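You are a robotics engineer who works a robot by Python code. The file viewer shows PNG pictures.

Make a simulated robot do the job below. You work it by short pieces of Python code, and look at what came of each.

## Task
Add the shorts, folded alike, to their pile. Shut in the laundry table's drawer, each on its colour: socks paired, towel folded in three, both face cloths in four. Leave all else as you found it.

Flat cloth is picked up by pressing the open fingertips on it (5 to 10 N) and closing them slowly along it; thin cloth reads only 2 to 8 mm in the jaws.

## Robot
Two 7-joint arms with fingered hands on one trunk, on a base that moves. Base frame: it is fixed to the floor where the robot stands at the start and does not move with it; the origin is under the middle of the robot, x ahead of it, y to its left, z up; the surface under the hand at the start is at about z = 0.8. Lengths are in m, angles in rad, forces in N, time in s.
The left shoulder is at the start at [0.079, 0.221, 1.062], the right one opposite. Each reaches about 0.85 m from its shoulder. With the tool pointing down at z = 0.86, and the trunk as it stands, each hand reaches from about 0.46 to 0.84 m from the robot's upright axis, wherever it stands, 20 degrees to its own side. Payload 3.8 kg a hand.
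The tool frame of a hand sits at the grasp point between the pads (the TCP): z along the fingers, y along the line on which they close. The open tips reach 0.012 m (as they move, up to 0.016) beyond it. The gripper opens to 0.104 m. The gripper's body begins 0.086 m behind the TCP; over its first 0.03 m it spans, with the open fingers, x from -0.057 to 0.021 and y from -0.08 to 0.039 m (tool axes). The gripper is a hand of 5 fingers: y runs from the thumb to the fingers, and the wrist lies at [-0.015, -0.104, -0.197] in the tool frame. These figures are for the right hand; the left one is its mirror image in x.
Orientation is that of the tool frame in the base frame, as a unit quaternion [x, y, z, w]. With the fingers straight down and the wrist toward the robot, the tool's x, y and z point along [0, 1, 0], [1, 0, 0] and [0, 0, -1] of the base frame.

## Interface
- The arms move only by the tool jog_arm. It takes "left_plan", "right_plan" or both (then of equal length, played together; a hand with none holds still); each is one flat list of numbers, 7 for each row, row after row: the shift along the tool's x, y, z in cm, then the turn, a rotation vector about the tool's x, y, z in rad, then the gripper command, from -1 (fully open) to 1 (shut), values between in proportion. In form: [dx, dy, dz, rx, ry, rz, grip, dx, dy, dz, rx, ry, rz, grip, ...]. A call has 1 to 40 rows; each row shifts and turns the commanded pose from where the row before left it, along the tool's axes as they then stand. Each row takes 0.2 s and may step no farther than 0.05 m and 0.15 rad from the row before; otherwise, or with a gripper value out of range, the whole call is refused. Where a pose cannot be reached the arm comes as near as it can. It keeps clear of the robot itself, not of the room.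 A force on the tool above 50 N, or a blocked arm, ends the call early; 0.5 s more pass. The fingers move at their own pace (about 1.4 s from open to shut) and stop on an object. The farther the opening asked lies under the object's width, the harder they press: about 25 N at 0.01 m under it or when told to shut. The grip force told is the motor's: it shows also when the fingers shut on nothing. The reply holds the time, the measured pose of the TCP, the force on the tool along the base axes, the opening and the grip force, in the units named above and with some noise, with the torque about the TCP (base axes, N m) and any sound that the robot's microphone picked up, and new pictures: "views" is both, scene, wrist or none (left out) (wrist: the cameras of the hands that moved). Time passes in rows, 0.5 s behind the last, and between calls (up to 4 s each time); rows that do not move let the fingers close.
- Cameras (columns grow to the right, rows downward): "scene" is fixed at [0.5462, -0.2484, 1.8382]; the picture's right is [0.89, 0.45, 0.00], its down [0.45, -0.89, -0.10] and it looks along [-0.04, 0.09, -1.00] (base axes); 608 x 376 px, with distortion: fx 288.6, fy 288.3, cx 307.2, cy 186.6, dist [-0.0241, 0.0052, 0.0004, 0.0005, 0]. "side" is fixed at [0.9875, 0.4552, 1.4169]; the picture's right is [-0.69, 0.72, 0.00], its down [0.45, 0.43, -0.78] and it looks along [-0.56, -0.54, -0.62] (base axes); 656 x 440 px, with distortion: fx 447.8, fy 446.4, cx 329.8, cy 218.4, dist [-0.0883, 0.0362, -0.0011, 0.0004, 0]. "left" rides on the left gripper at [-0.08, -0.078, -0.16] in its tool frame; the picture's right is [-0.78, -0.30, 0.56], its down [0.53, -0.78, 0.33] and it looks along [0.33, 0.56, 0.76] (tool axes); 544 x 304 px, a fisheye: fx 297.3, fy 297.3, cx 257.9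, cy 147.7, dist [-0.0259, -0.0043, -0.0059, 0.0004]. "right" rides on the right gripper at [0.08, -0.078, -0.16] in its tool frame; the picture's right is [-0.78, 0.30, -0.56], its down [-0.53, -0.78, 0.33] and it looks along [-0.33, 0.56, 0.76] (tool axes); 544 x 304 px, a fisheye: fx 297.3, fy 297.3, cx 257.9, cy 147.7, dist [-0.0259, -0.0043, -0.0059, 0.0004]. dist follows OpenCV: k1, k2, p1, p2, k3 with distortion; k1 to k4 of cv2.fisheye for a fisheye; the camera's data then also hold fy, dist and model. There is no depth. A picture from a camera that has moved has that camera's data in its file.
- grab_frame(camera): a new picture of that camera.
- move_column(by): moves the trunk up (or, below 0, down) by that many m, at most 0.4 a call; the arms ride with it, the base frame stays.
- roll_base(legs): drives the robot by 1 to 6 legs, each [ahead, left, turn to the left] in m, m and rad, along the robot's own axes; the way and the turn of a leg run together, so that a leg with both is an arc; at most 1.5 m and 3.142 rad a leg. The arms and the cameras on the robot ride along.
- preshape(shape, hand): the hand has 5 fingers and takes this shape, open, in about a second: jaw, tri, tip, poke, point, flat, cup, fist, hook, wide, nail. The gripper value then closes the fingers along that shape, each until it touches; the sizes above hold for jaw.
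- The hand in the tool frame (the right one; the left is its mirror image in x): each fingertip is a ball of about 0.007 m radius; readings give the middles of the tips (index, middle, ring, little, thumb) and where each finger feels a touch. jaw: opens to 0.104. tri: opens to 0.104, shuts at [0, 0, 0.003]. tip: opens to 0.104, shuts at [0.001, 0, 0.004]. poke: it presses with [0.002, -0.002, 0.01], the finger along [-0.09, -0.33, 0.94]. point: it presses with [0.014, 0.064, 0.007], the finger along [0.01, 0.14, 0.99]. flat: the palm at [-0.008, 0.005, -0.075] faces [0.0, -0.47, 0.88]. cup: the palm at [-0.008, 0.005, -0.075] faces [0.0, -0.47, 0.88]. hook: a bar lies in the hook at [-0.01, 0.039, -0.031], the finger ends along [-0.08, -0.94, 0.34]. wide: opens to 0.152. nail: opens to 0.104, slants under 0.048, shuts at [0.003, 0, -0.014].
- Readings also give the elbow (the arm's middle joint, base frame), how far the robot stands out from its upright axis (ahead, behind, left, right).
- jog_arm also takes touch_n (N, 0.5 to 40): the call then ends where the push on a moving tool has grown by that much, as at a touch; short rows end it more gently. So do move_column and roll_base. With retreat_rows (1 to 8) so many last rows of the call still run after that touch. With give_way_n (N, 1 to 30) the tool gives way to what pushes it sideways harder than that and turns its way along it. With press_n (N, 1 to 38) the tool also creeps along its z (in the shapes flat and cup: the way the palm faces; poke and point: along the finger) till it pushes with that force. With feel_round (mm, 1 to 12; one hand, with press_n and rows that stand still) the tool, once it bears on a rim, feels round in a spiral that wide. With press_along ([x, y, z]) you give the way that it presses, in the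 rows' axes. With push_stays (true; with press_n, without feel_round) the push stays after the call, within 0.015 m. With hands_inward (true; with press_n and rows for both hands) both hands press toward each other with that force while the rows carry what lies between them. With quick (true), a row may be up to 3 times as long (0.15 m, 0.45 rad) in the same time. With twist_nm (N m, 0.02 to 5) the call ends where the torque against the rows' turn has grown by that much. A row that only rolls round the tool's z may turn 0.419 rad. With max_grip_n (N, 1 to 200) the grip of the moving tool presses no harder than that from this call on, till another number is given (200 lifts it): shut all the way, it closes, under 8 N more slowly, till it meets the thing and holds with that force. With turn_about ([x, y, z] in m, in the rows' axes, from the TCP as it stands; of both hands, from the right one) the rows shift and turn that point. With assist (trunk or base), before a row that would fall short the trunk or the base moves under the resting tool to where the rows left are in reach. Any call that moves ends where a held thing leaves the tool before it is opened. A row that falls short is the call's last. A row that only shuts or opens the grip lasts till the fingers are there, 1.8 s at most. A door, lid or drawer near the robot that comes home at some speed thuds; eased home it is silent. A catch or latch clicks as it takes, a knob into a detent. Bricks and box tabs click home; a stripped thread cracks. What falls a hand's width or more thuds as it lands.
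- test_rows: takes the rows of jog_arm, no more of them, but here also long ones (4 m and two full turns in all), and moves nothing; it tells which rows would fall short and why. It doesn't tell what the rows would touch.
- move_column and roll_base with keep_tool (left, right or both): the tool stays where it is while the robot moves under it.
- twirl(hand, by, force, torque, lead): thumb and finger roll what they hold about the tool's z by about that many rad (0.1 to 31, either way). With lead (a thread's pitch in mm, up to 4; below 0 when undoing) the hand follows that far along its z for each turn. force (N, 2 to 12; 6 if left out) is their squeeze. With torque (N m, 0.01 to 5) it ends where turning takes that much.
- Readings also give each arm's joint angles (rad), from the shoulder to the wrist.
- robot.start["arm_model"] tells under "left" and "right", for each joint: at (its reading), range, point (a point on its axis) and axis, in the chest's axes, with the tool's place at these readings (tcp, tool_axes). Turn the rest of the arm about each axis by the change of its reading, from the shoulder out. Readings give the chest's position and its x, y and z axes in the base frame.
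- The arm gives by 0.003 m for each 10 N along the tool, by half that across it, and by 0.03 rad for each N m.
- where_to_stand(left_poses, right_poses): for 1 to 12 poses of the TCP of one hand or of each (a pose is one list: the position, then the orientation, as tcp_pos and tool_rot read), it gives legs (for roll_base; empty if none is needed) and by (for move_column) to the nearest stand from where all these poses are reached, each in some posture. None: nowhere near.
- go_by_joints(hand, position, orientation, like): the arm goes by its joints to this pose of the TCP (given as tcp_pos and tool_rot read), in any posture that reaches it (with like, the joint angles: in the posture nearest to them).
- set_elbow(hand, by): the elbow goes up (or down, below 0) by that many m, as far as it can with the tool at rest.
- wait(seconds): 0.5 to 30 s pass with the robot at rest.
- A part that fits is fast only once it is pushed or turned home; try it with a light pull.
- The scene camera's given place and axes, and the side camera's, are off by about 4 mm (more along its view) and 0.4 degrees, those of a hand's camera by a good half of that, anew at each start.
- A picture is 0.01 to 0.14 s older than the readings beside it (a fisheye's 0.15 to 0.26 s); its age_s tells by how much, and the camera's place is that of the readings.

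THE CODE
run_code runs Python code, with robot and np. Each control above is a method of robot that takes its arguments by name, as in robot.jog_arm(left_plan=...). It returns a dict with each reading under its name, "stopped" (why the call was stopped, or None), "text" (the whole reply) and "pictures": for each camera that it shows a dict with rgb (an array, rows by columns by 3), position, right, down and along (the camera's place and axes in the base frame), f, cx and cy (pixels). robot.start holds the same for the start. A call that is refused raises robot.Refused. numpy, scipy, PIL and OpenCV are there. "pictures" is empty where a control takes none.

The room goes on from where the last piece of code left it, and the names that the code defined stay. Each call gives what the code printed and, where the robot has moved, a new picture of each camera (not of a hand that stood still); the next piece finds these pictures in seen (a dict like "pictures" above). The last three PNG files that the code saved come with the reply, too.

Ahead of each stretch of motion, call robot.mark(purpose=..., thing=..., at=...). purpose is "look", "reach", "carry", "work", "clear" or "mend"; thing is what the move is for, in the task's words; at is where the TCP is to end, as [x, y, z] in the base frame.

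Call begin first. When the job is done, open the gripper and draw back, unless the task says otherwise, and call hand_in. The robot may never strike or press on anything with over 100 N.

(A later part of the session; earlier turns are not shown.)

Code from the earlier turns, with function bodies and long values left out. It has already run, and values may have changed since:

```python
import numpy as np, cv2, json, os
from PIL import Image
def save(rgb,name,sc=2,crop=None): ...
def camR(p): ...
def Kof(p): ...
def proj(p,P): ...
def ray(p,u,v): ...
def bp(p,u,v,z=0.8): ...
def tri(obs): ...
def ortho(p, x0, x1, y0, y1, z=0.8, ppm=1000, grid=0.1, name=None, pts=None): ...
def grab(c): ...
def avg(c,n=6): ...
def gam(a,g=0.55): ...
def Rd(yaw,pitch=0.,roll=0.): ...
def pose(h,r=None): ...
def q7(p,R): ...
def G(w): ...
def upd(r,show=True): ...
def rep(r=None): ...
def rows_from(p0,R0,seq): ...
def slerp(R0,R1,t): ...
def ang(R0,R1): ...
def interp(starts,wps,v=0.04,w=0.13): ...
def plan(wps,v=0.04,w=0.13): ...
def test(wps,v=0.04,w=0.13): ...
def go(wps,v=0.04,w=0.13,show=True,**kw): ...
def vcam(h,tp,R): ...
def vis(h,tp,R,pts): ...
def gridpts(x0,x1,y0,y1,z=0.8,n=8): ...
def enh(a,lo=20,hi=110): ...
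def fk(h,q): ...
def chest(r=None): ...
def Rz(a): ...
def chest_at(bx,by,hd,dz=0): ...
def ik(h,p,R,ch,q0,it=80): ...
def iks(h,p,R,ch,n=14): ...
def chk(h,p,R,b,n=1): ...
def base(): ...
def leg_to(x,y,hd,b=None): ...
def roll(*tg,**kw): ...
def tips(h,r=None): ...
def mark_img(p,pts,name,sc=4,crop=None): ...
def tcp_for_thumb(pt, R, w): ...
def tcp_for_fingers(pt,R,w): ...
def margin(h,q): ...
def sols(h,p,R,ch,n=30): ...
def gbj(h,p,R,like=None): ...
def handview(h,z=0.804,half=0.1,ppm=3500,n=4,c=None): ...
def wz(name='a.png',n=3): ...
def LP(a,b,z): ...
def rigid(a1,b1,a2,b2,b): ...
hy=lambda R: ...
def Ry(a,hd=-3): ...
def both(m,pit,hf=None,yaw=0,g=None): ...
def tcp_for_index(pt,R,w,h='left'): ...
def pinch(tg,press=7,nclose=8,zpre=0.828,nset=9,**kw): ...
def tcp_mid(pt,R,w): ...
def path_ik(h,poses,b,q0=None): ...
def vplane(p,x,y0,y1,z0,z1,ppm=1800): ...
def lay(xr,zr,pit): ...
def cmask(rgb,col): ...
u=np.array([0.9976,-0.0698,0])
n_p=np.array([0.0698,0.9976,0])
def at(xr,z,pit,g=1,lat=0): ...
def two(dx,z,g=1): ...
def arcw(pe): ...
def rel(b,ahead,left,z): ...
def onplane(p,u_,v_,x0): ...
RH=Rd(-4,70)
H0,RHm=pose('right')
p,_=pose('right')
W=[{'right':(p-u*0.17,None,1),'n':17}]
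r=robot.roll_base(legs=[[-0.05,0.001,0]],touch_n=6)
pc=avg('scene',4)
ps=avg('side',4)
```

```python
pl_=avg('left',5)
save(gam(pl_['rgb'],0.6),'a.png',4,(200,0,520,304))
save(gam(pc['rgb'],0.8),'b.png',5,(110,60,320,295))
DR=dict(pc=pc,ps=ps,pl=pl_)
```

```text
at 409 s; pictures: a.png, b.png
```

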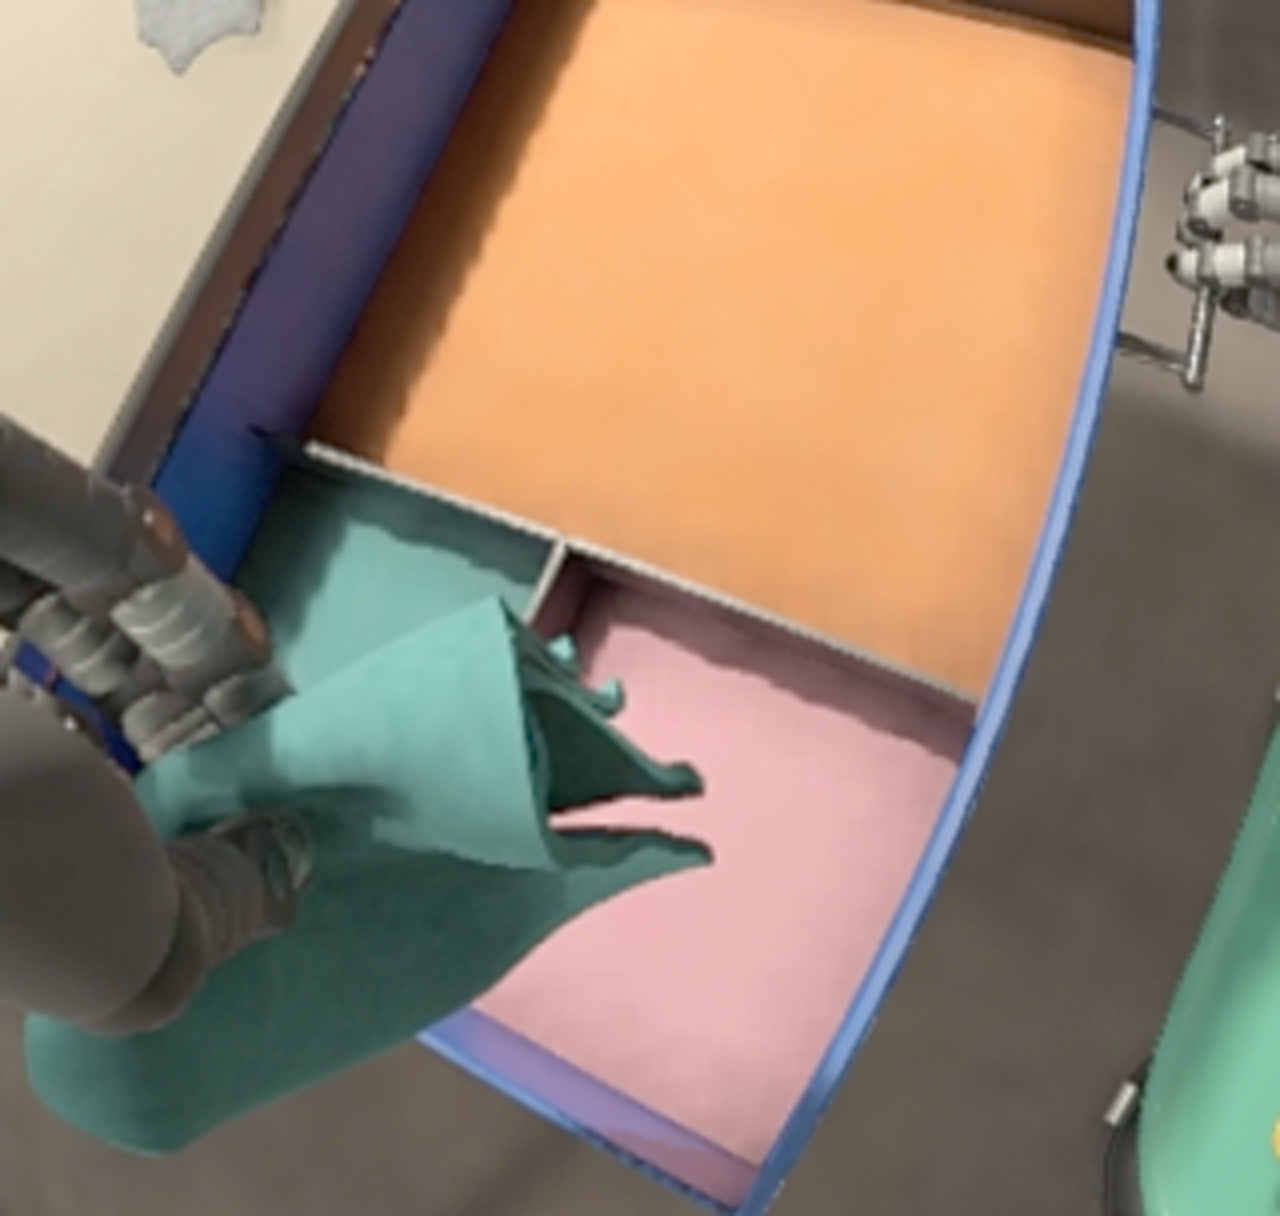

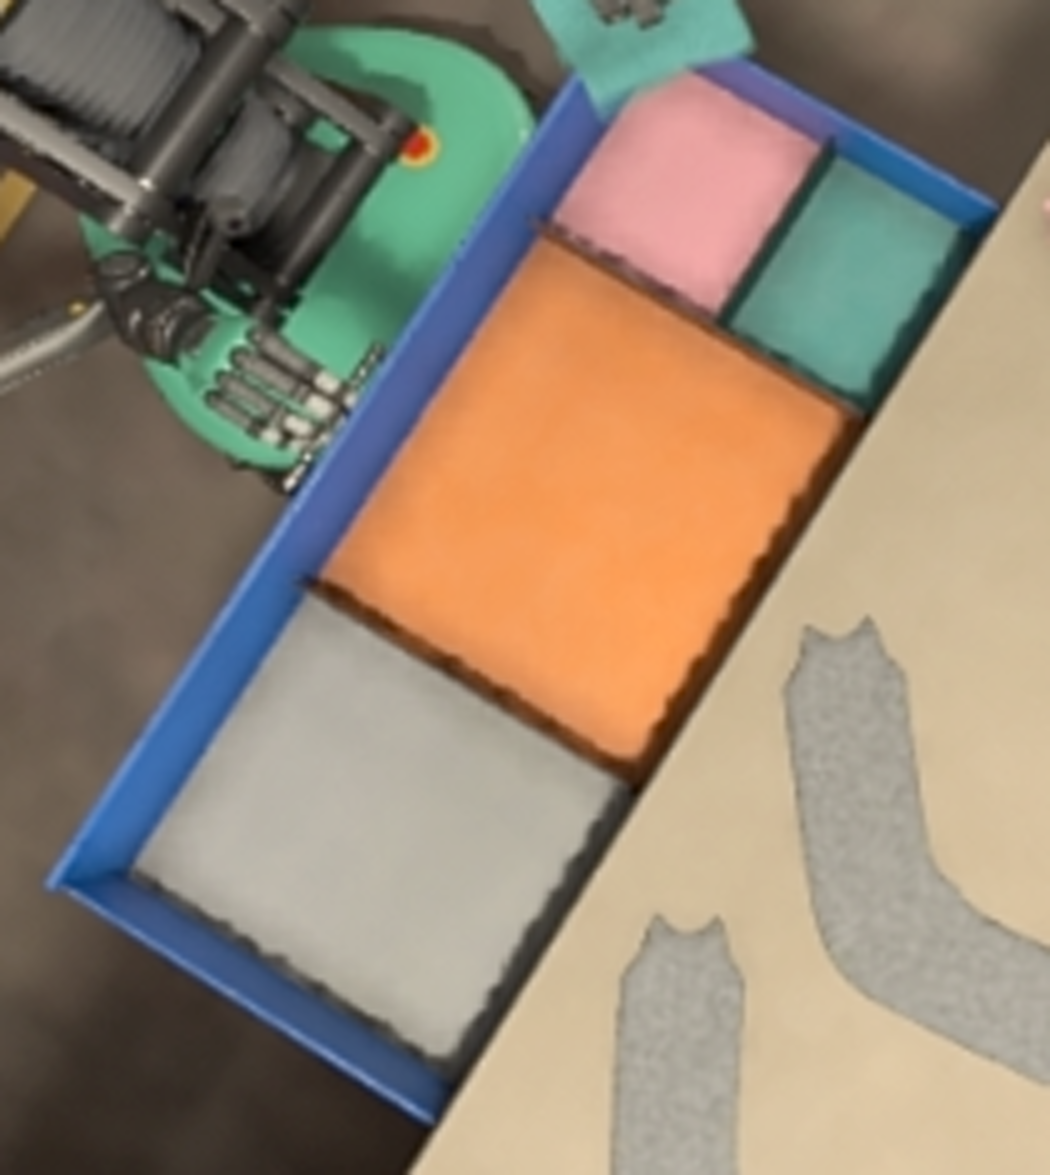

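```python
L_=lambda x,y:(pl_,200+x/4-.375,y/4-.375);C_=lambda x,y:(pc,110+x/5-.4,60+y/5-.4);S_=lambda x,y:(ps,230+x/4-.375,80+y/4-.375)
print('T junction top',tri([L_(565,543),S_(745,518),C_(720,325)]))
print('T junction floor (teal side)',tri([S_(735,566),C_(733,328)]))
print('div1 front top',tri([S_(897,418),C_(535,220)]))
print('div1 front floor',tri([S_(893,462),C_(550,228)]))
print('div2 front top',tri([S_(545,237),C_(303,581)]))
print('div2 front floor',tri([S_(547,281),C_(322,582)]))
print('right front floor corner',tri([S_(333,166),C_(130,872)]))
print('right front top corner',tri([S_(331,79),C_(55,885)]))
print('left front top corner',tri([S_(1162,482),L_(737,1212)]))
for z in (0.66,0.67):
    print(z,'back floor',[bp(*L_(*q),z).round(3) for q in [(515,0),(400,235),(305,440),(235,580)]],'left wall floor',bp(*L_(475,1005),z).round(3),bp(*L_(762,1170),z).round(3),bp(*C_(835,152),z).round(3),bp(*C_(975,228),z).round(3))
print('div1 back top',bp(*L_(252,428),0.705))
```

```text
T junction top (array([ 0.1887, -0.0227,  0.7251]), array([0.0035, 0.0082, 0.0062]))
T junction floor (teal side) (array([ 0.1928, -0.0154,  0.692 ]), array([0.0022, 0.0022]))
div1 front top (array([ 0.0151, -0.0124,  0.7215]), array([0.0047, 0.0047]))
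div1 front floor (array([ 0.0149, -0.007 ,  0.6873]), array([0.003, 0.003]))
div2 front top (array([-0.0053, -0.3519,  0.7261]), array([0.0058, 0.0058]))
div2 front floor (array([-0.0105, -0.3501,  0.6847]), array([0.0047, 0.0047]))
right front floor corner (array([-0.0328, -0.6231,  0.6866]), array([0.005, 0.005]))
right front top corner (array([-0.0393, -0.6308,  0.7661]), array([0.0057, 0.0057]))
left front top corner (array([0.025 , 0.1725, 0.7683]), array([0.0078, 0.0078]))
0.66 back floor [array([ 0.355, -0.36 ,  0.66 ]), array([ 0.367, -0.186,  0.66 ]), array([ 0.373, -0.06 ,  0.66 ]), array([0.38 , 0.021, 0.66 ])] left wall floor [0.175 0.159 0.66 ] [0.032 0.171 0.66 ] [0.19  0.165 0.66 ] [0.326 0.159 0.66 ]
0.67 back floor [array([ 0.348, -0.351,  0.67 ]), array([ 0.36, -0.18,  0.67]), array([ 0.366, -0.057,  0.67 ]), array([0.372, 0.022, 0.67 ])] left wall floor [0.171 0.157 0.67 ] [0.031 0.17  0.67 ] [0.193 0.162 0.67 ] [0.328 0.156 0.67 ]
div1 back top [ 0.3716 -0.047   0.705 ]
at 409 s; pictures: none, as the robot has not moved
```

```python
p,Rr=pose('right');b=base();hd=np.degrees(b[2])
g=G(0.036)
W=[{'right':(p,Rr,g),'n':3},{'right':(p-u*0.03-n_p*0.035+[0,0,0.008],RH,g),'n':2},{'right':(p-u*0.035-n_p*0.07+[0,0,0.08],Rd(0,60),g),'n':3},{'right':(rel(b,0.48,-0.27,0.90),Rd(15,25),g),'n':5}]
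W[2]['left']=(rel(b,0.56,0.13,0.96),Rd(-62,-5),1);W[3]['left']=(rel(b,0.56,0.075,0.93),Rd(-94,-8),1)
W[0]['left']=(None,None,1);W[1]['left']=(None,None,1)
test(W)
B=(-0.28,-0.03,-4.0)
path_ik('left',[(np.array(q[:3]),Rd(-94,q[3])) for q in [(0.28,0.0,0.93,-8),(0.275,-0.01,0.80,-10),(0.277,0.04,0.75,-10),(0.28,0.095,0.705,-10)]],B)
```

```text
right hand would fall short: row 4, 5, 10, 11, 12, 13 (row 4: the arm would meet the robot's body; short by 0.021 m and 0.017 rad; another posture of the arm reaches the last pose; with assist the robot looks for a place from which the rows are in reach)
left fingertips at the last pose, as now bent (base frame): [[0.112, -0.018, 0.925], [0.129, -0.02, 0.925], [0.146, -0.018, 0.928], [0.161, -0.021, 0.941], [0.122, 0.003, 0.931]]
right fingertips at the last pose, as now bent (base frame): [[0.011, -0.336, 0.898], [0.015, -0.353, 0.9], [0.019, -0.369, 0.902], [0.017, -0.386, 0.912], [0.001, -0.345, 0.895]]
   left [0.28 0.   0.93] [ 1.91  0.62 -1.47  1.45  1.96 -1.35 -0.74] err 0.000 m 0.66 [0.08 0.31 1.09]
   left [ 0.275 -0.01   0.8  ] [ 1.73  0.6  -1.59  1.48  1.83 -1.14 -0.77] err 0.000 m 0.86 [0.08 0.31 1.04]
   left [0.277 0.04  0.75 ] [ 1.64  0.7  -1.61  1.49  1.82 -1.09 -0.89] err 0.000 m 0.92 [0.06 0.33 1.02]
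   left [0.28  0.095 0.705] [ 1.56  0.79 -1.62  1.44  1.84 -1.05 -1.06] err 0.000 m 0.95 [0.05 0.36 1.  ]
at 409 s; pictures: scene, side
```

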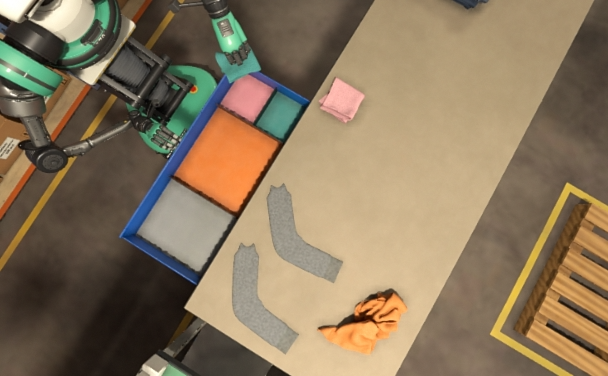

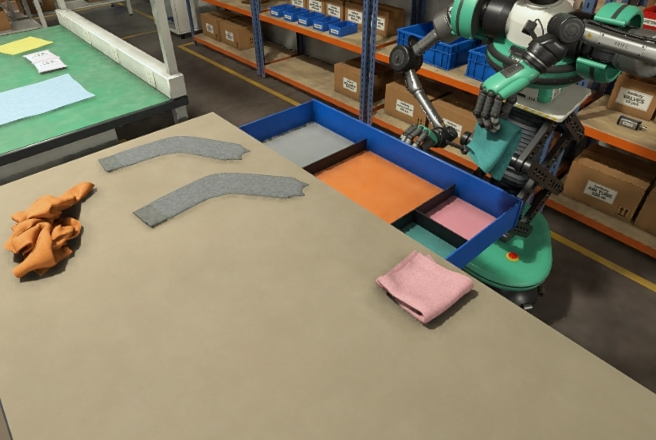

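```python
def mk(yaw2):
    W=[{'right':(p,Rr,g),'n':3},{'right':(p-u*0.008-n_p*0.045+[0,0,0.002],Rd(3,66),g),'n':2},{'right':(p-u*0.032-n_p*0.085+[0,0,0.012],Rd(6,60),g),'n':2},{'right':(p-u*0.035-n_p*0.11+[0,0,0.09],Rd(8,52),g),'n':3},{'right':(rel(b,0.52,-0.29,0.90),Rd(yaw2,35),g),'n':4}]
    for w_ in W[:2]: w_['left']=(None,None,1)
    W[2]['left']=(rel(b,0.555,0.15,0.97),Rd(-52,-4),1)
    W[3]['left']=(rel(b,0.56,0.115,0.955),Rd(-70,-6),1);W[4]['left']=(rel(b,0.56,0.07,0.93),Rd(-94,-8),1)
    return W
W=mk(5);test(W)
```

```text
every row is in reach
left fingertips at the last pose, as now bent (base frame): [[0.112, -0.023, 0.924], [0.129, -0.025, 0.925], [0.146, -0.023, 0.928], [0.161, -0.026, 0.941], [0.122, -0.002, 0.93]]
right fingertips at the last pose, as now bent (base frame): [[0.051, -0.36, 0.899], [0.051, -0.377, 0.9], [0.052, -0.394, 0.903], [0.046, -0.41, 0.912], [0.04, -0.367, 0.894]]
at 409 s; pictures: scene, side
```

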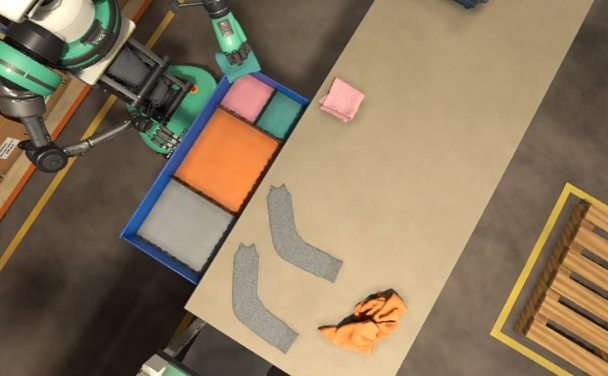

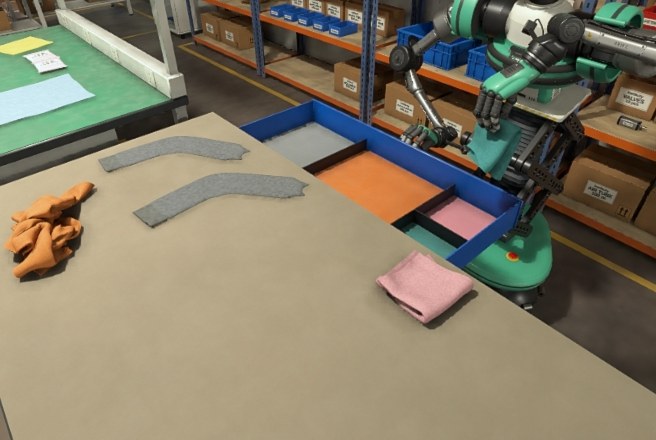

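```python
robot.mark(purpose='clear',thing='drawer handle',at=list(map(float,rel(b,0.52,-0.29,0.90))))
r=go(W)
robot.mark(purpose='carry',thing='folded teal face cloth to the teal compartment',at=[0.28,0.095,0.705])
if not r['stopped']: r=roll((-0.285,-0.035,-4.5))
pl_=avg('left',4);ps=avg('side',4);pc=avg('scene',4)
save(gam(pl_['rgb'],0.6),'a.png',3,(150,0,544,304));save(gam(ps['rgb'],0.7),'b.png',4,(300,80,560,300))
```

```text
t 414.2 stopped: None base [-0.4451, -0.0305, -0.09] chest [-0.4035, -0.0333, 1.0728]
  left [ 0.1192 -0.0117  0.9317] yaw -93.8 z [ 0.01  0.14 -0.99] F [0.1, -0.4, 0.1] w 0.0134 gf 14.1 elb [-0.078, 0.3038, 1.0831]
  right [ 0.0449 -0.369   0.8979] yaw 4.8 z [ 0.58  0.06 -0.82] F [-0.7, 1.0, -0.4] w 0.0358 gf 0.1 elb [-0.416, -0.5415, 1.1357]
   | left joints allow a turn about the tool's z of: [1.047, -3.665]
   | right joints allow a turn about the tool's z of: [2.094, -5.411]
t 416.7 stopped: None base [-0.2865, -0.0344, -0.081] chest [-0.244, -0.0377, 1.072]
  left [ 0.2803 -0.0143  0.9306] yaw -93.2 z [ 0.01  0.14 -0.99] F [0.5, 0.5, -0.9] w 0.0134 gf 15.1 elb [0.077, 0.301, 1.0853]
  right [ 0.2083 -0.3704  0.8985] yaw 5.3 z [ 0.57  0.06 -0.82] F [-0.1, 0.4, -0.2] w 0.0358 gf 0.0 elb [-0.2535, -0.5451, 1.1362]
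at 418 s; pictures: scene, right, left, side, a.png, b.png
```

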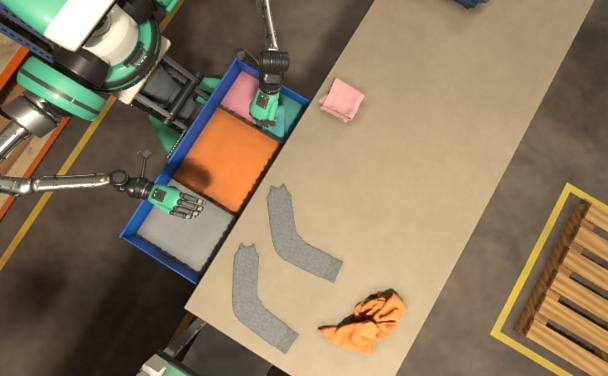

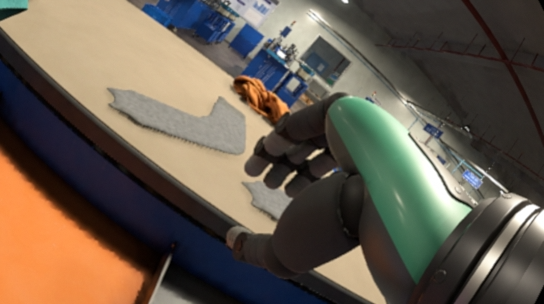

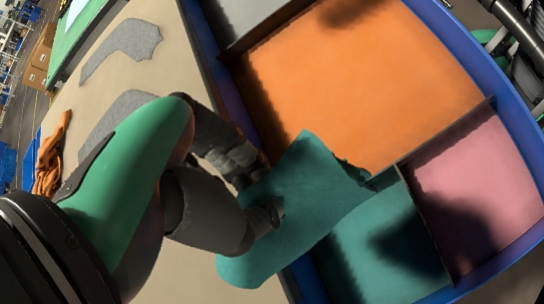

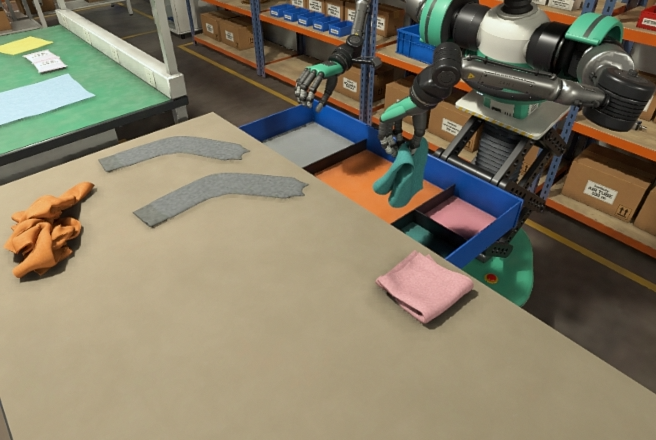

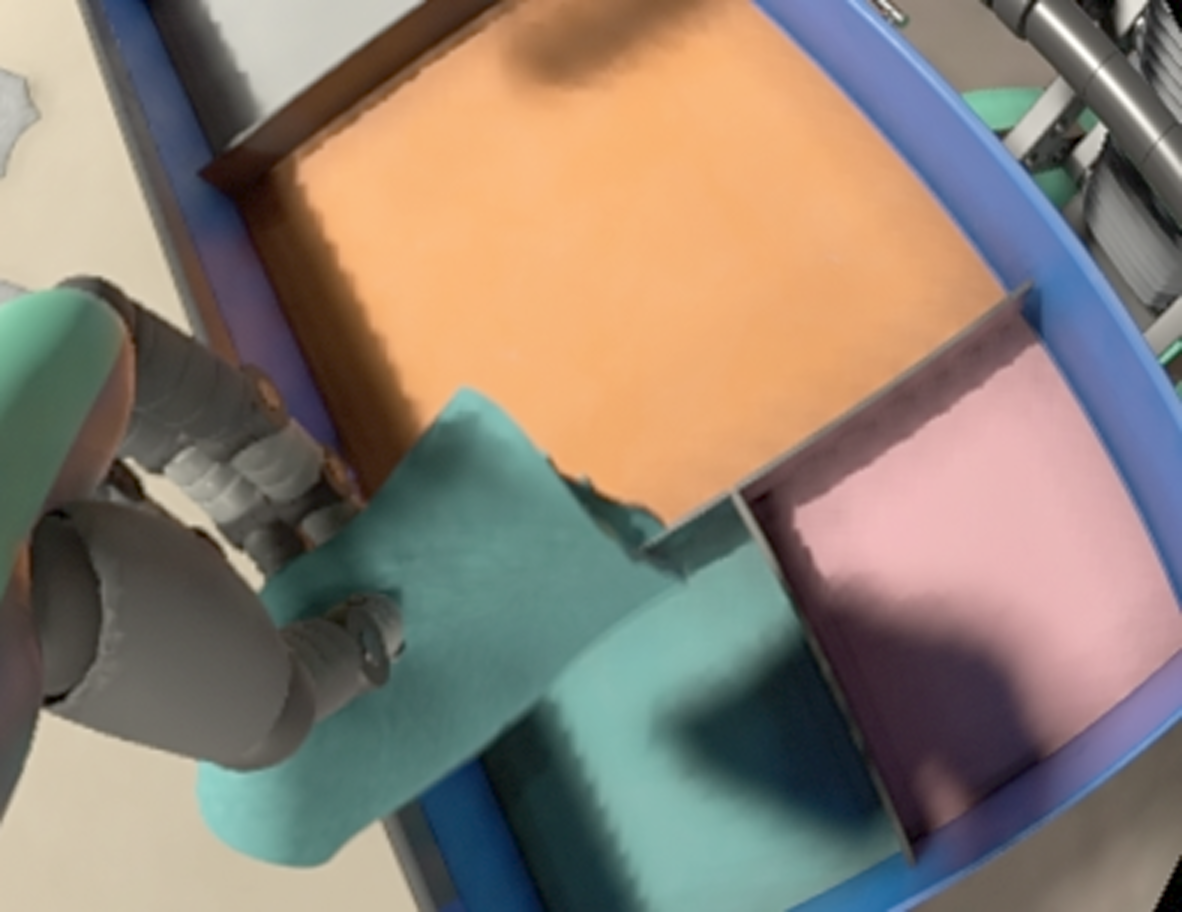

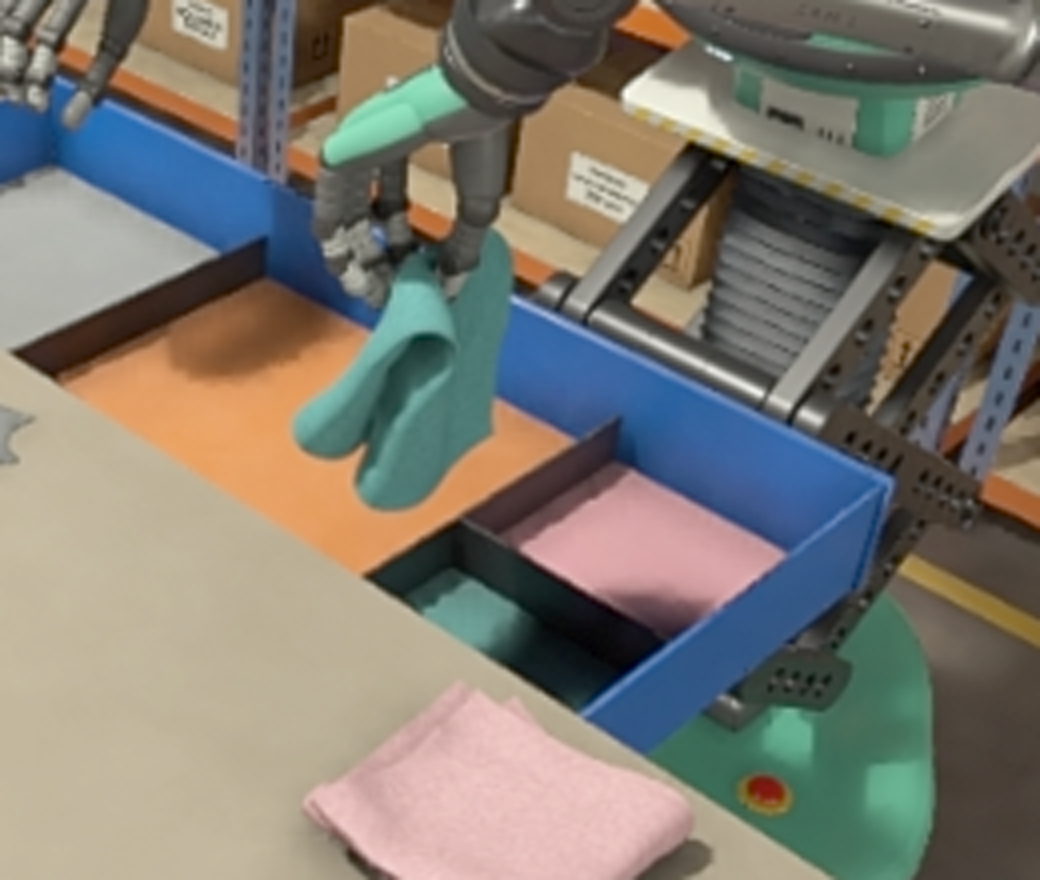

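```python
pl0=DR['pl'];L0_=lambda x,y:(pl0,200+x/4-.375,y/4-.375);L1_=lambda x,y:(pl_,150+x/3-.33,y/3-.33);S1_=lambda x,y:(ps,300+x/4-.375,80+y/4-.375)
print('T top',tri([L0_(565,543),L1_(737,493)]))
print('T floor pink side',tri([L0_(598,577),L1_(770,495)]))
for z in (0.68,):
    print('pink floor corners',[bp(*L1_(*q),z).round(3) for q in [(1020,312),(1178,648),(915,835),(770,495)]])
    print('teal floor',[bp(*L1_(*q),z).round(3) for q in [(478,760),(543,905),(790,908),(900,852),(748,540)]])
print('div tops',[bp(*L1_(*q),0.718).round(3) for q in [(1030,285),(737,493),(912,858),(203,172)]])
print('table edge',[bp(*L1_(*q),0.8).round(3) for q in [(385,825),(195,340),(85,0)]])
print('cloth: near bottom corner',tri([L1_(687,580),S1_(493,433)]),'near top',tri([L1_(465,392),S1_(495,232)]))
print('far bottom',tri([L1_(320,864),S1_(392,508)]))
print(tips('left'))
```

```text
T top (array([ 0.187 , -0.0248,  0.7297]), array([0.0004, 0.0004]))
T floor pink side (array([ 0.175 , -0.0185,  0.7153]), array([0.0007, 0.0007]))
pink floor corners [array([ 0.013, -0.015,  0.68 ]), array([0.036, 0.165, 0.68 ]), array([0.195, 0.151, 0.68 ]), array([ 0.173, -0.024,  0.68 ])]
teal floor [array([0.361, 0.007, 0.68 ]), array([0.366, 0.089, 0.68 ]), array([0.261, 0.149, 0.68 ]), array([0.204, 0.154, 0.68 ]), array([ 0.193, -0.013,  0.68 ])]
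div tops [array([ 0.017, -0.015,  0.718]), array([ 0.187, -0.027,  0.718]), array([0.2  , 0.15 , 0.718]), array([ 0.327, -0.382,  0.718])]
table edge [array([0.359, 0.023, 0.8  ]), array([ 0.343, -0.207,  0.8  ]), array([ 0.313, -0.517,  0.8  ])]
cloth: near bottom corner (array([0.2166, 0.0094, 0.8223]), array([0.0032, 0.0032])) near top (array([ 0.2204, -0.0136,  0.9542]), array([0.0112, 0.0112]))
far bottom (array([0.354 , 0.0338, 0.8558]), array([0.0051, 0.0051]))
[[ 0.2736 -0.0258  0.9248]
 [ 0.2905 -0.0268  0.9261]
 [ 0.308  -0.0245  0.9285]
 [ 0.3222 -0.0283  0.9403]
 [ 0.2781 -0.0043  0.9302]]
at 418 s; pictures: none, as the robot has not moved
```

```python
def lw(x,y,z,pit,g=1,yaw=-94): return {'left':(np.array([x,y,z]),Rd(yaw,pit),g)}
W=[{**lw(0.276,-0.03,0.825,-8),'n':4},{**lw(0.276,-0.02,0.79,-8),'n':2},{**lw(0.278,0.015,0.765,-8),'n':2},{**lw(0.28,0.052,0.741,-9),'n':2},{**lw(0.281,0.074,0.723,-10),'n':2}]
r=go(W)
pl_=avg('left',4);ps=avg('side',4);pc=avg('scene',4)
save(gam(pl_['rgb'],0.55),'a.png',3,(150,0,544,304));save(gam(ps['rgb'],0.6),'b.png',6,(370,150,540,290))
Image.fromarray(gam(ortho(pl_,0.15,0.40,-0.08,0.18,z=0.69,ppm=3000,grid=0.02,pts=tips('left')),0.55)).save('c.png')
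```

```text
t 420.5 stopped: None base [-0.2867, -0.0344, -0.081] chest [-0.2456, -0.0377, 1.0739]
  left [0.2783 0.0776 0.7234] yaw -93.9 z [ 0.02  0.17 -0.98] F [-0.5, 0.4, -0.2] w 0.0133 gf 14.8 elb [0.0465, 0.3464, 1.0047]
  right [ 0.2085 -0.3698  0.8986] yaw 5.3 z [ 0.57  0.06 -0.82] F [0.4, -0.7, -0.5] w 0.0358 gf 0.1 elb [-0.2523, -0.5455, 1.1354]
   | left joints allow a turn about the tool's z of: [2.094, -3.665]
at 421 s; pictures: scene, left, side, a.png, b.png, c.png
```

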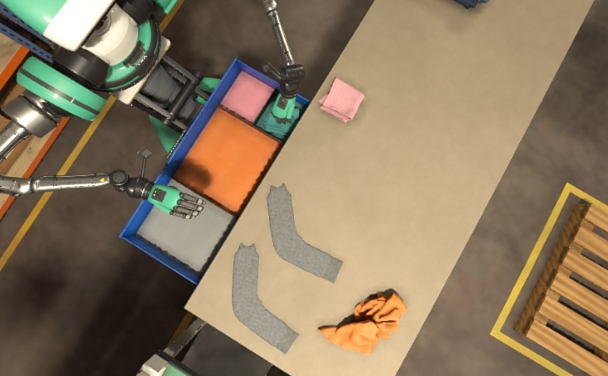

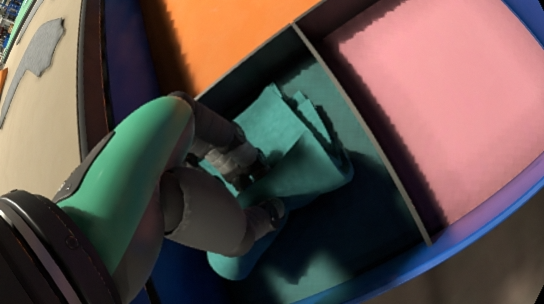

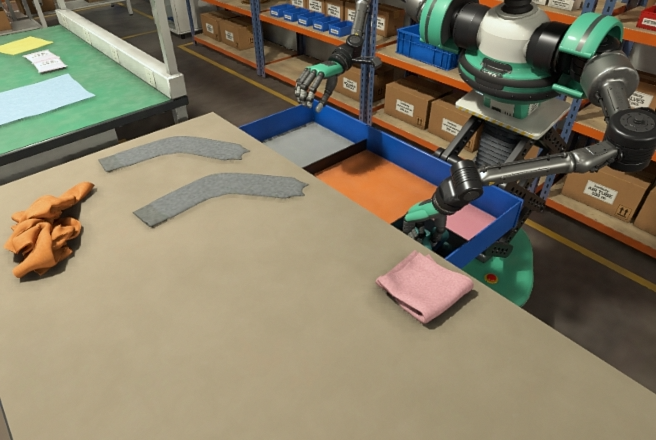

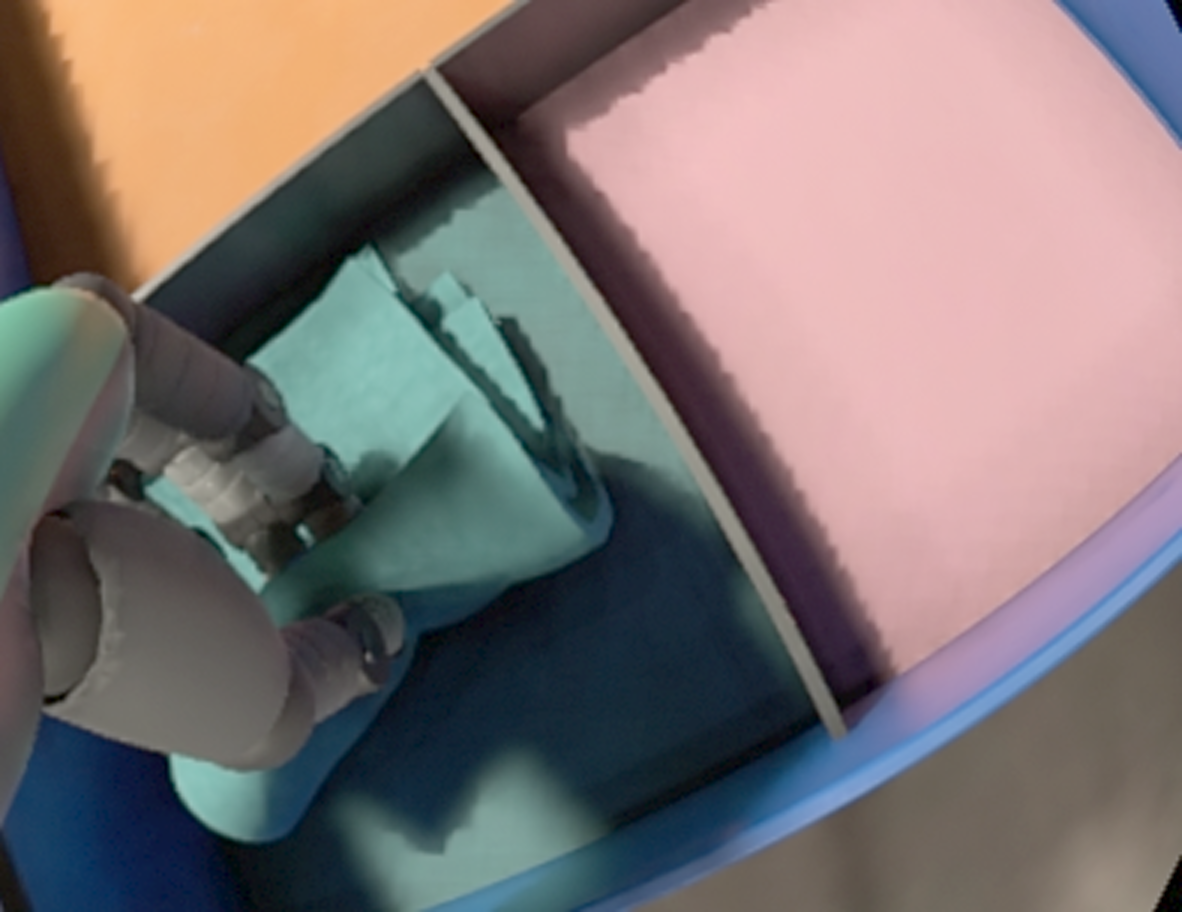

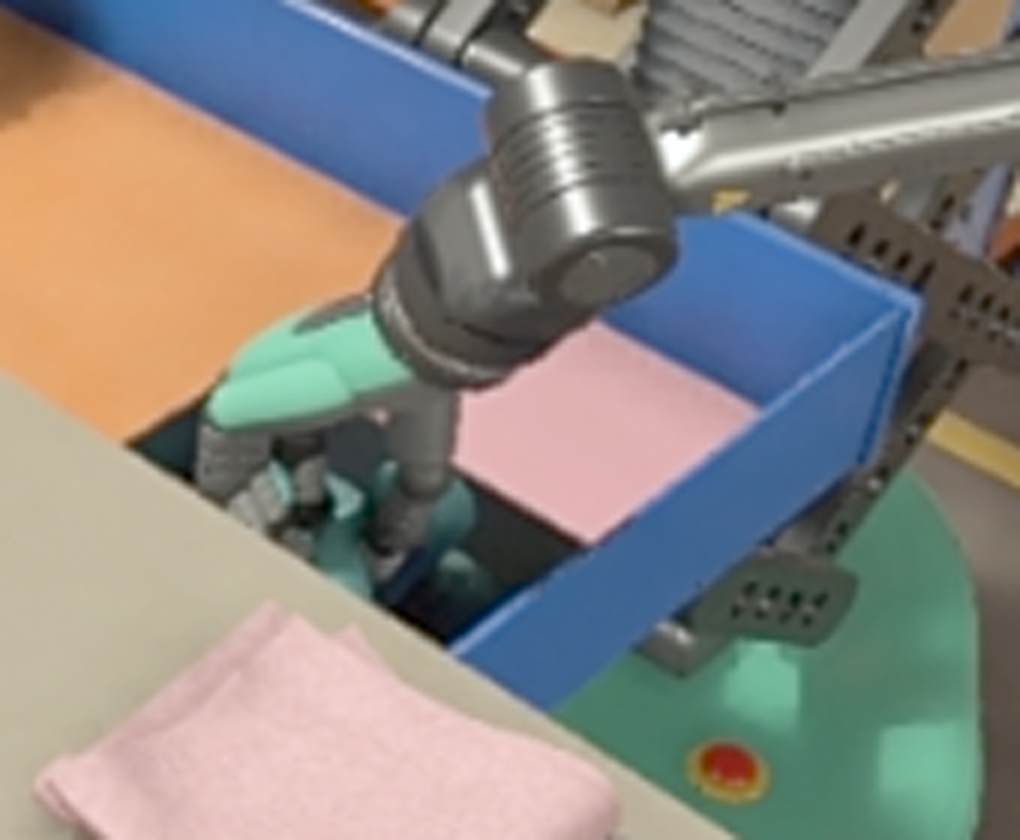

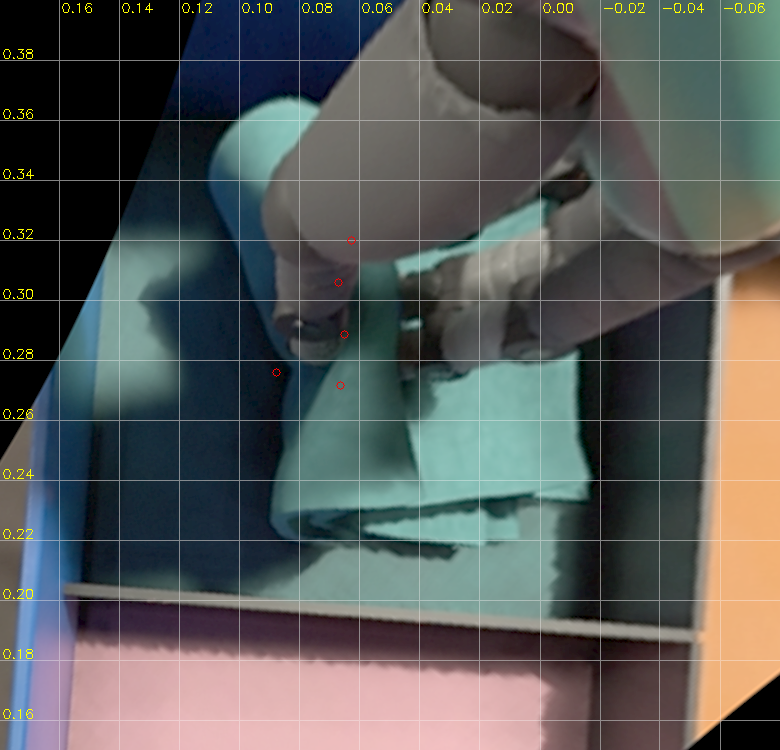

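```python
g=G(0.04)
W=[{**lw(0.281,0.087,0.711,-8),'n':2},{**lw(0.281,0.090,0.706,-6),'n':1}]
r=go(W,show=False)
robot.mark(purpose='clear',thing='teal face cloth',at=[0.28,0.075,0.80])
W=[{**lw(0.281,0.085,0.713,-4,g),'n':4},{**lw(0.28,0.08,0.76,-4,g),'n':3},{**lw(0.28,0.09,0.83,0,g),'n':3}]
r=go(W)
pl_=avg('left',4);ps=avg('side',4);pc=avg('scene',4)
save(gam(pl_['rgb'],0.55),'a.png',3,(150,0,544,304))
Image.fromarray(np.hstack([gam(ortho(q,0.15,0.40,-0.08,0.18,z=0.695,ppm=3000,grid=0.02),0.55) for q in (pl_,pc)])).save('c.png')
```

```text
t 424.3 stopped: None base [-0.2868, -0.0344, -0.081] chest [-0.2457, -0.0377, 1.0734]
  left [0.2813 0.0914 0.8285] yaw -94.0 z [ 0. -0. -1.] F [-0.4, 0.5, -1.0] w 0.0392 gf 0.1 elb [0.0303, 0.3754, 1.0317]
  right [ 0.2082 -0.3699  0.8988] yaw 5.2 z [ 0.58  0.06 -0.81] F [0.4, 0.9, -0.1] w 0.0358 gf 0.0 elb [-0.2524, -0.5432, 1.1349]
   | left joints allow a turn about the tool's z of: [2.094, -3.665]
at 424 s; pictures: scene, left, side, a.png, c.png
```

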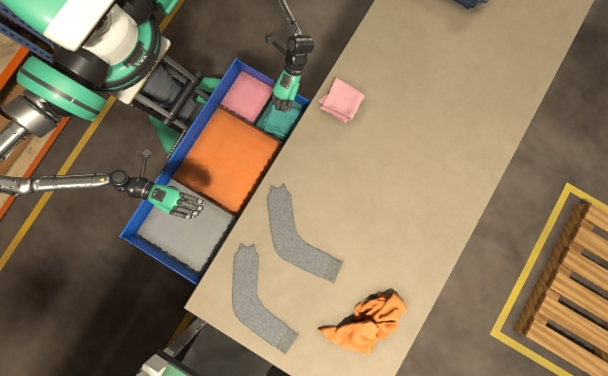

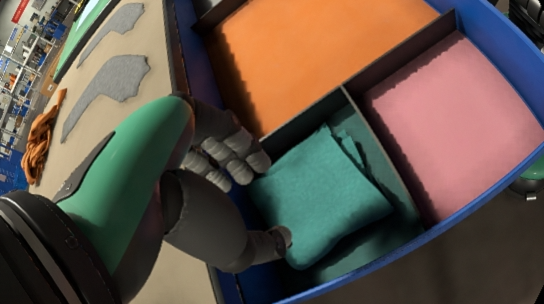

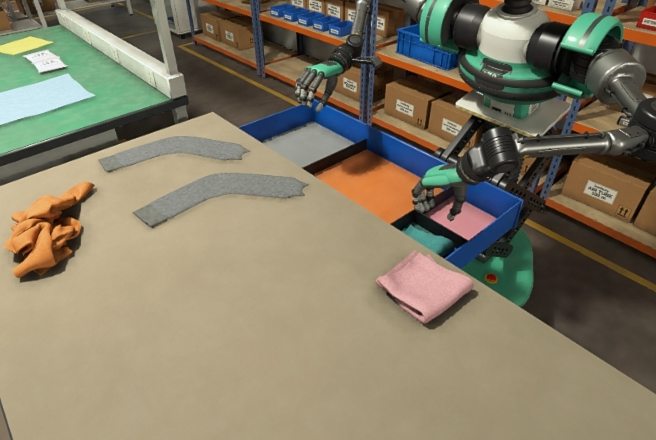

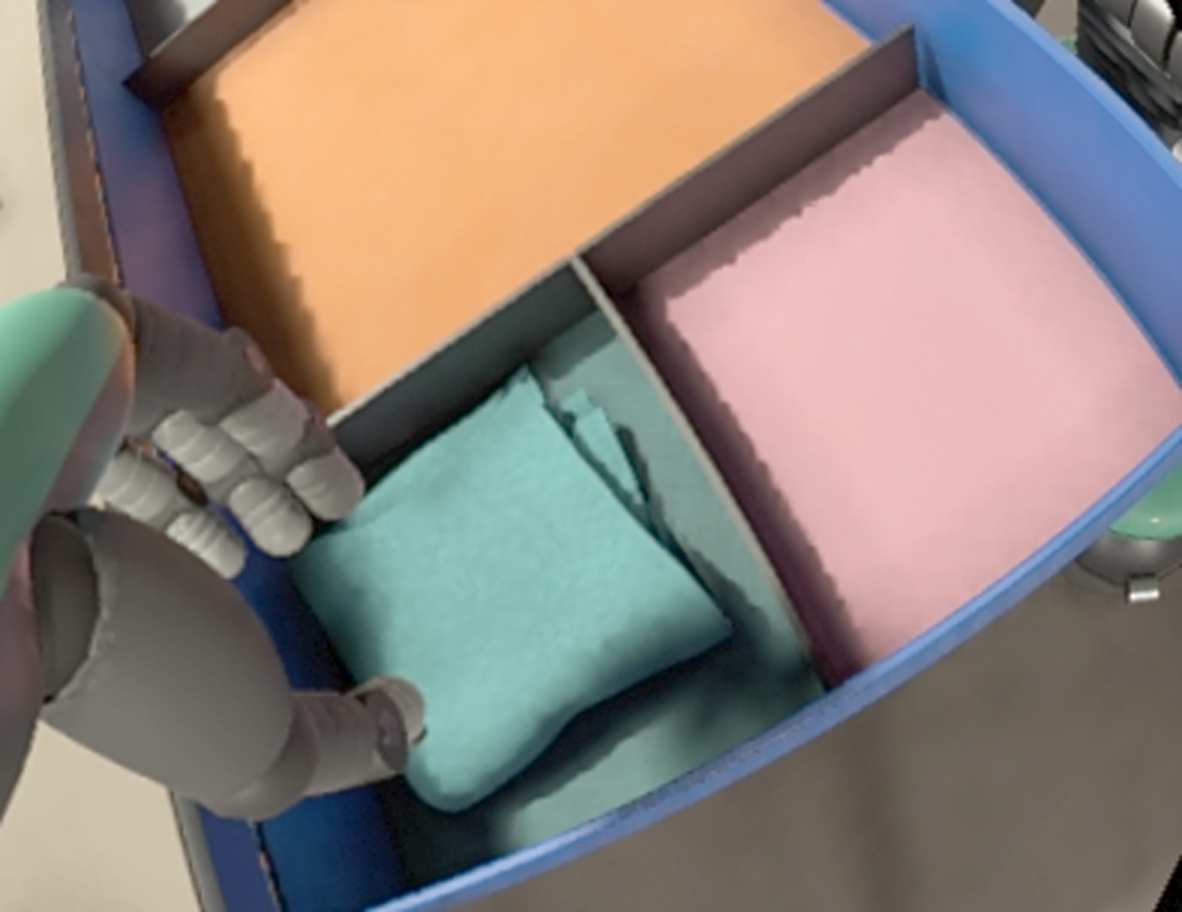

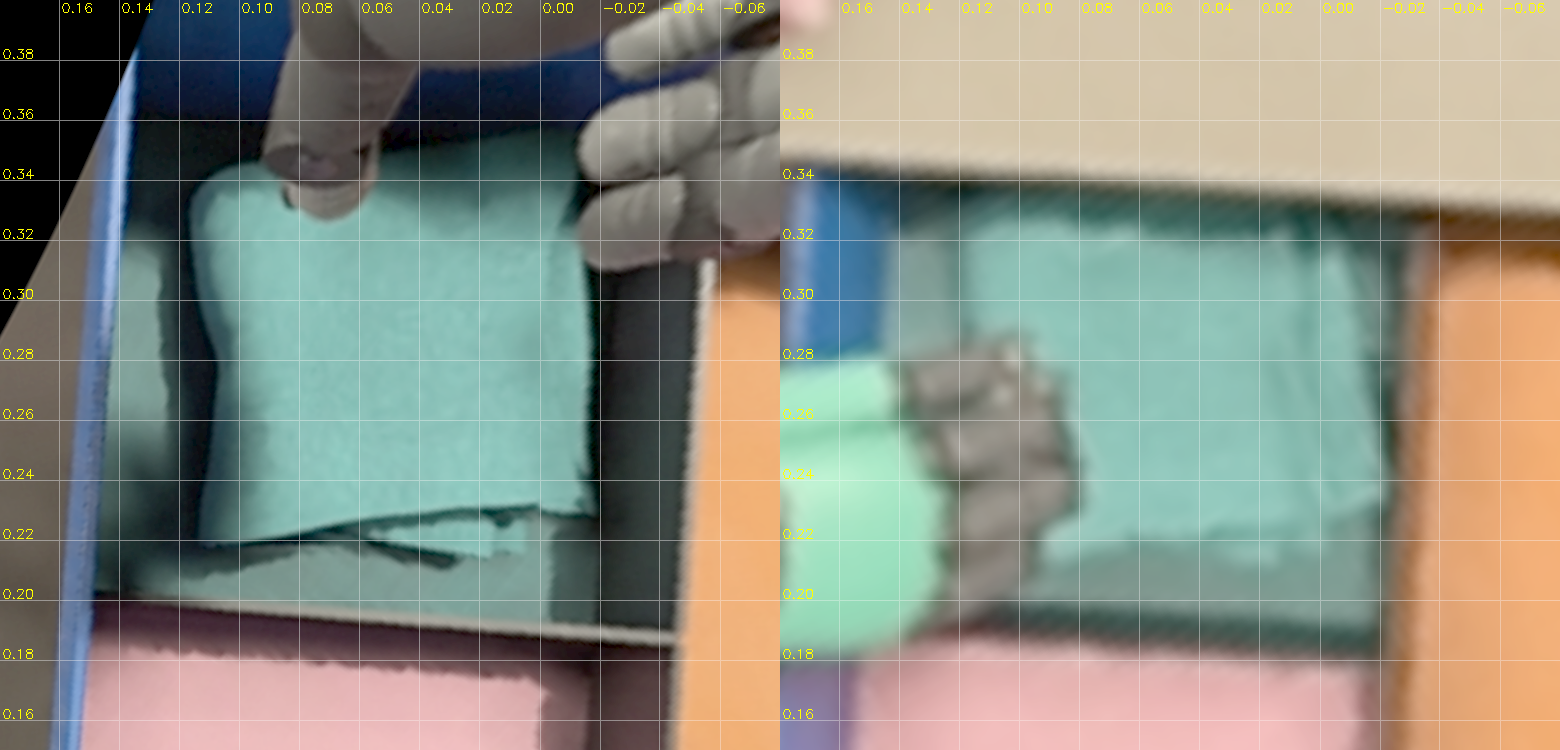

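```python
ortho(pc,0.36,0.58,0.08,0.30,z=0.815,ppm=3000,grid=0.02,name='a.png')
RL=Rd(-94,10);tl=tcp_for_thumb([0.463,0.265,0.82],RL,0.05);print(tl)
for B in [(-0.215,0.20,-4),(-0.19,0.25,-4),(-0.2,0.3,-12)]:
    print(B);path_ik('left',[(tl+[0,0,0.06],RL),(tl,RL),(tl+[0,-0.015,0.12],Rd(-94,-8))],B)
```

```text
[0.4608 0.2331 0.8256]
(-0.215, 0.2, -4)
   left [0.461 0.233 0.886] [ 1.74  0.33 -1.34  0.65  2.15 -1.39 -1.31] err 0.000 m 0.61 [0.17 0.46 1.05]
   left [0.461 0.233 0.826] [ 1.65  0.31 -1.35  0.61  2.15 -1.34 -1.4 ] err 0.000 m 0.58 [0.17 0.46 1.02]
   left [0.461 0.218 0.946] [ 1.95  0.08 -1.48  0.4   2.01 -1.56 -1.21] err 0.000 m 0.36 [0.17 0.39 1.1 ]
(-0.19, 0.25, -4)
   left [0.461 0.233 0.886] [ 1.72  0.36 -1.35  0.87  2.12 -1.28 -1.16] err 0.000 m 0.73 [0.19 0.52 1.04]
   left [0.461 0.233 0.826] [ 1.63  0.34 -1.37  0.84  2.11 -1.21 -1.24] err 0.000 m 0.74 [0.19 0.52 1.01]
   left [0.461 0.218 0.946] [ 1.95  0.12 -1.48  0.63  2.   -1.48 -1.03] err 0.000 m 0.52 [0.2  0.45 1.1 ]
(-0.2, 0.3, -12)
   left [0.461 0.233 0.886] [ 1.71  0.49 -1.36  0.98  2.1  -1.2  -1.07] err 0.000 m 0.76 [0.21 0.55 1.04]
   left [0.461 0.233 0.826] [ 1.62  0.48 -1.37  0.95  2.09 -1.13 -1.15] err 0.000 m 0.77 [0.21 0.55 1.01]
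   left [0.461 0.218 0.946] [ 1.94  0.24 -1.49  0.73  1.97 -1.43 -0.93] err 0.000 m 0.57 [0.21 0.48 1.1 ]
at 424 s; pictures: a.png
```

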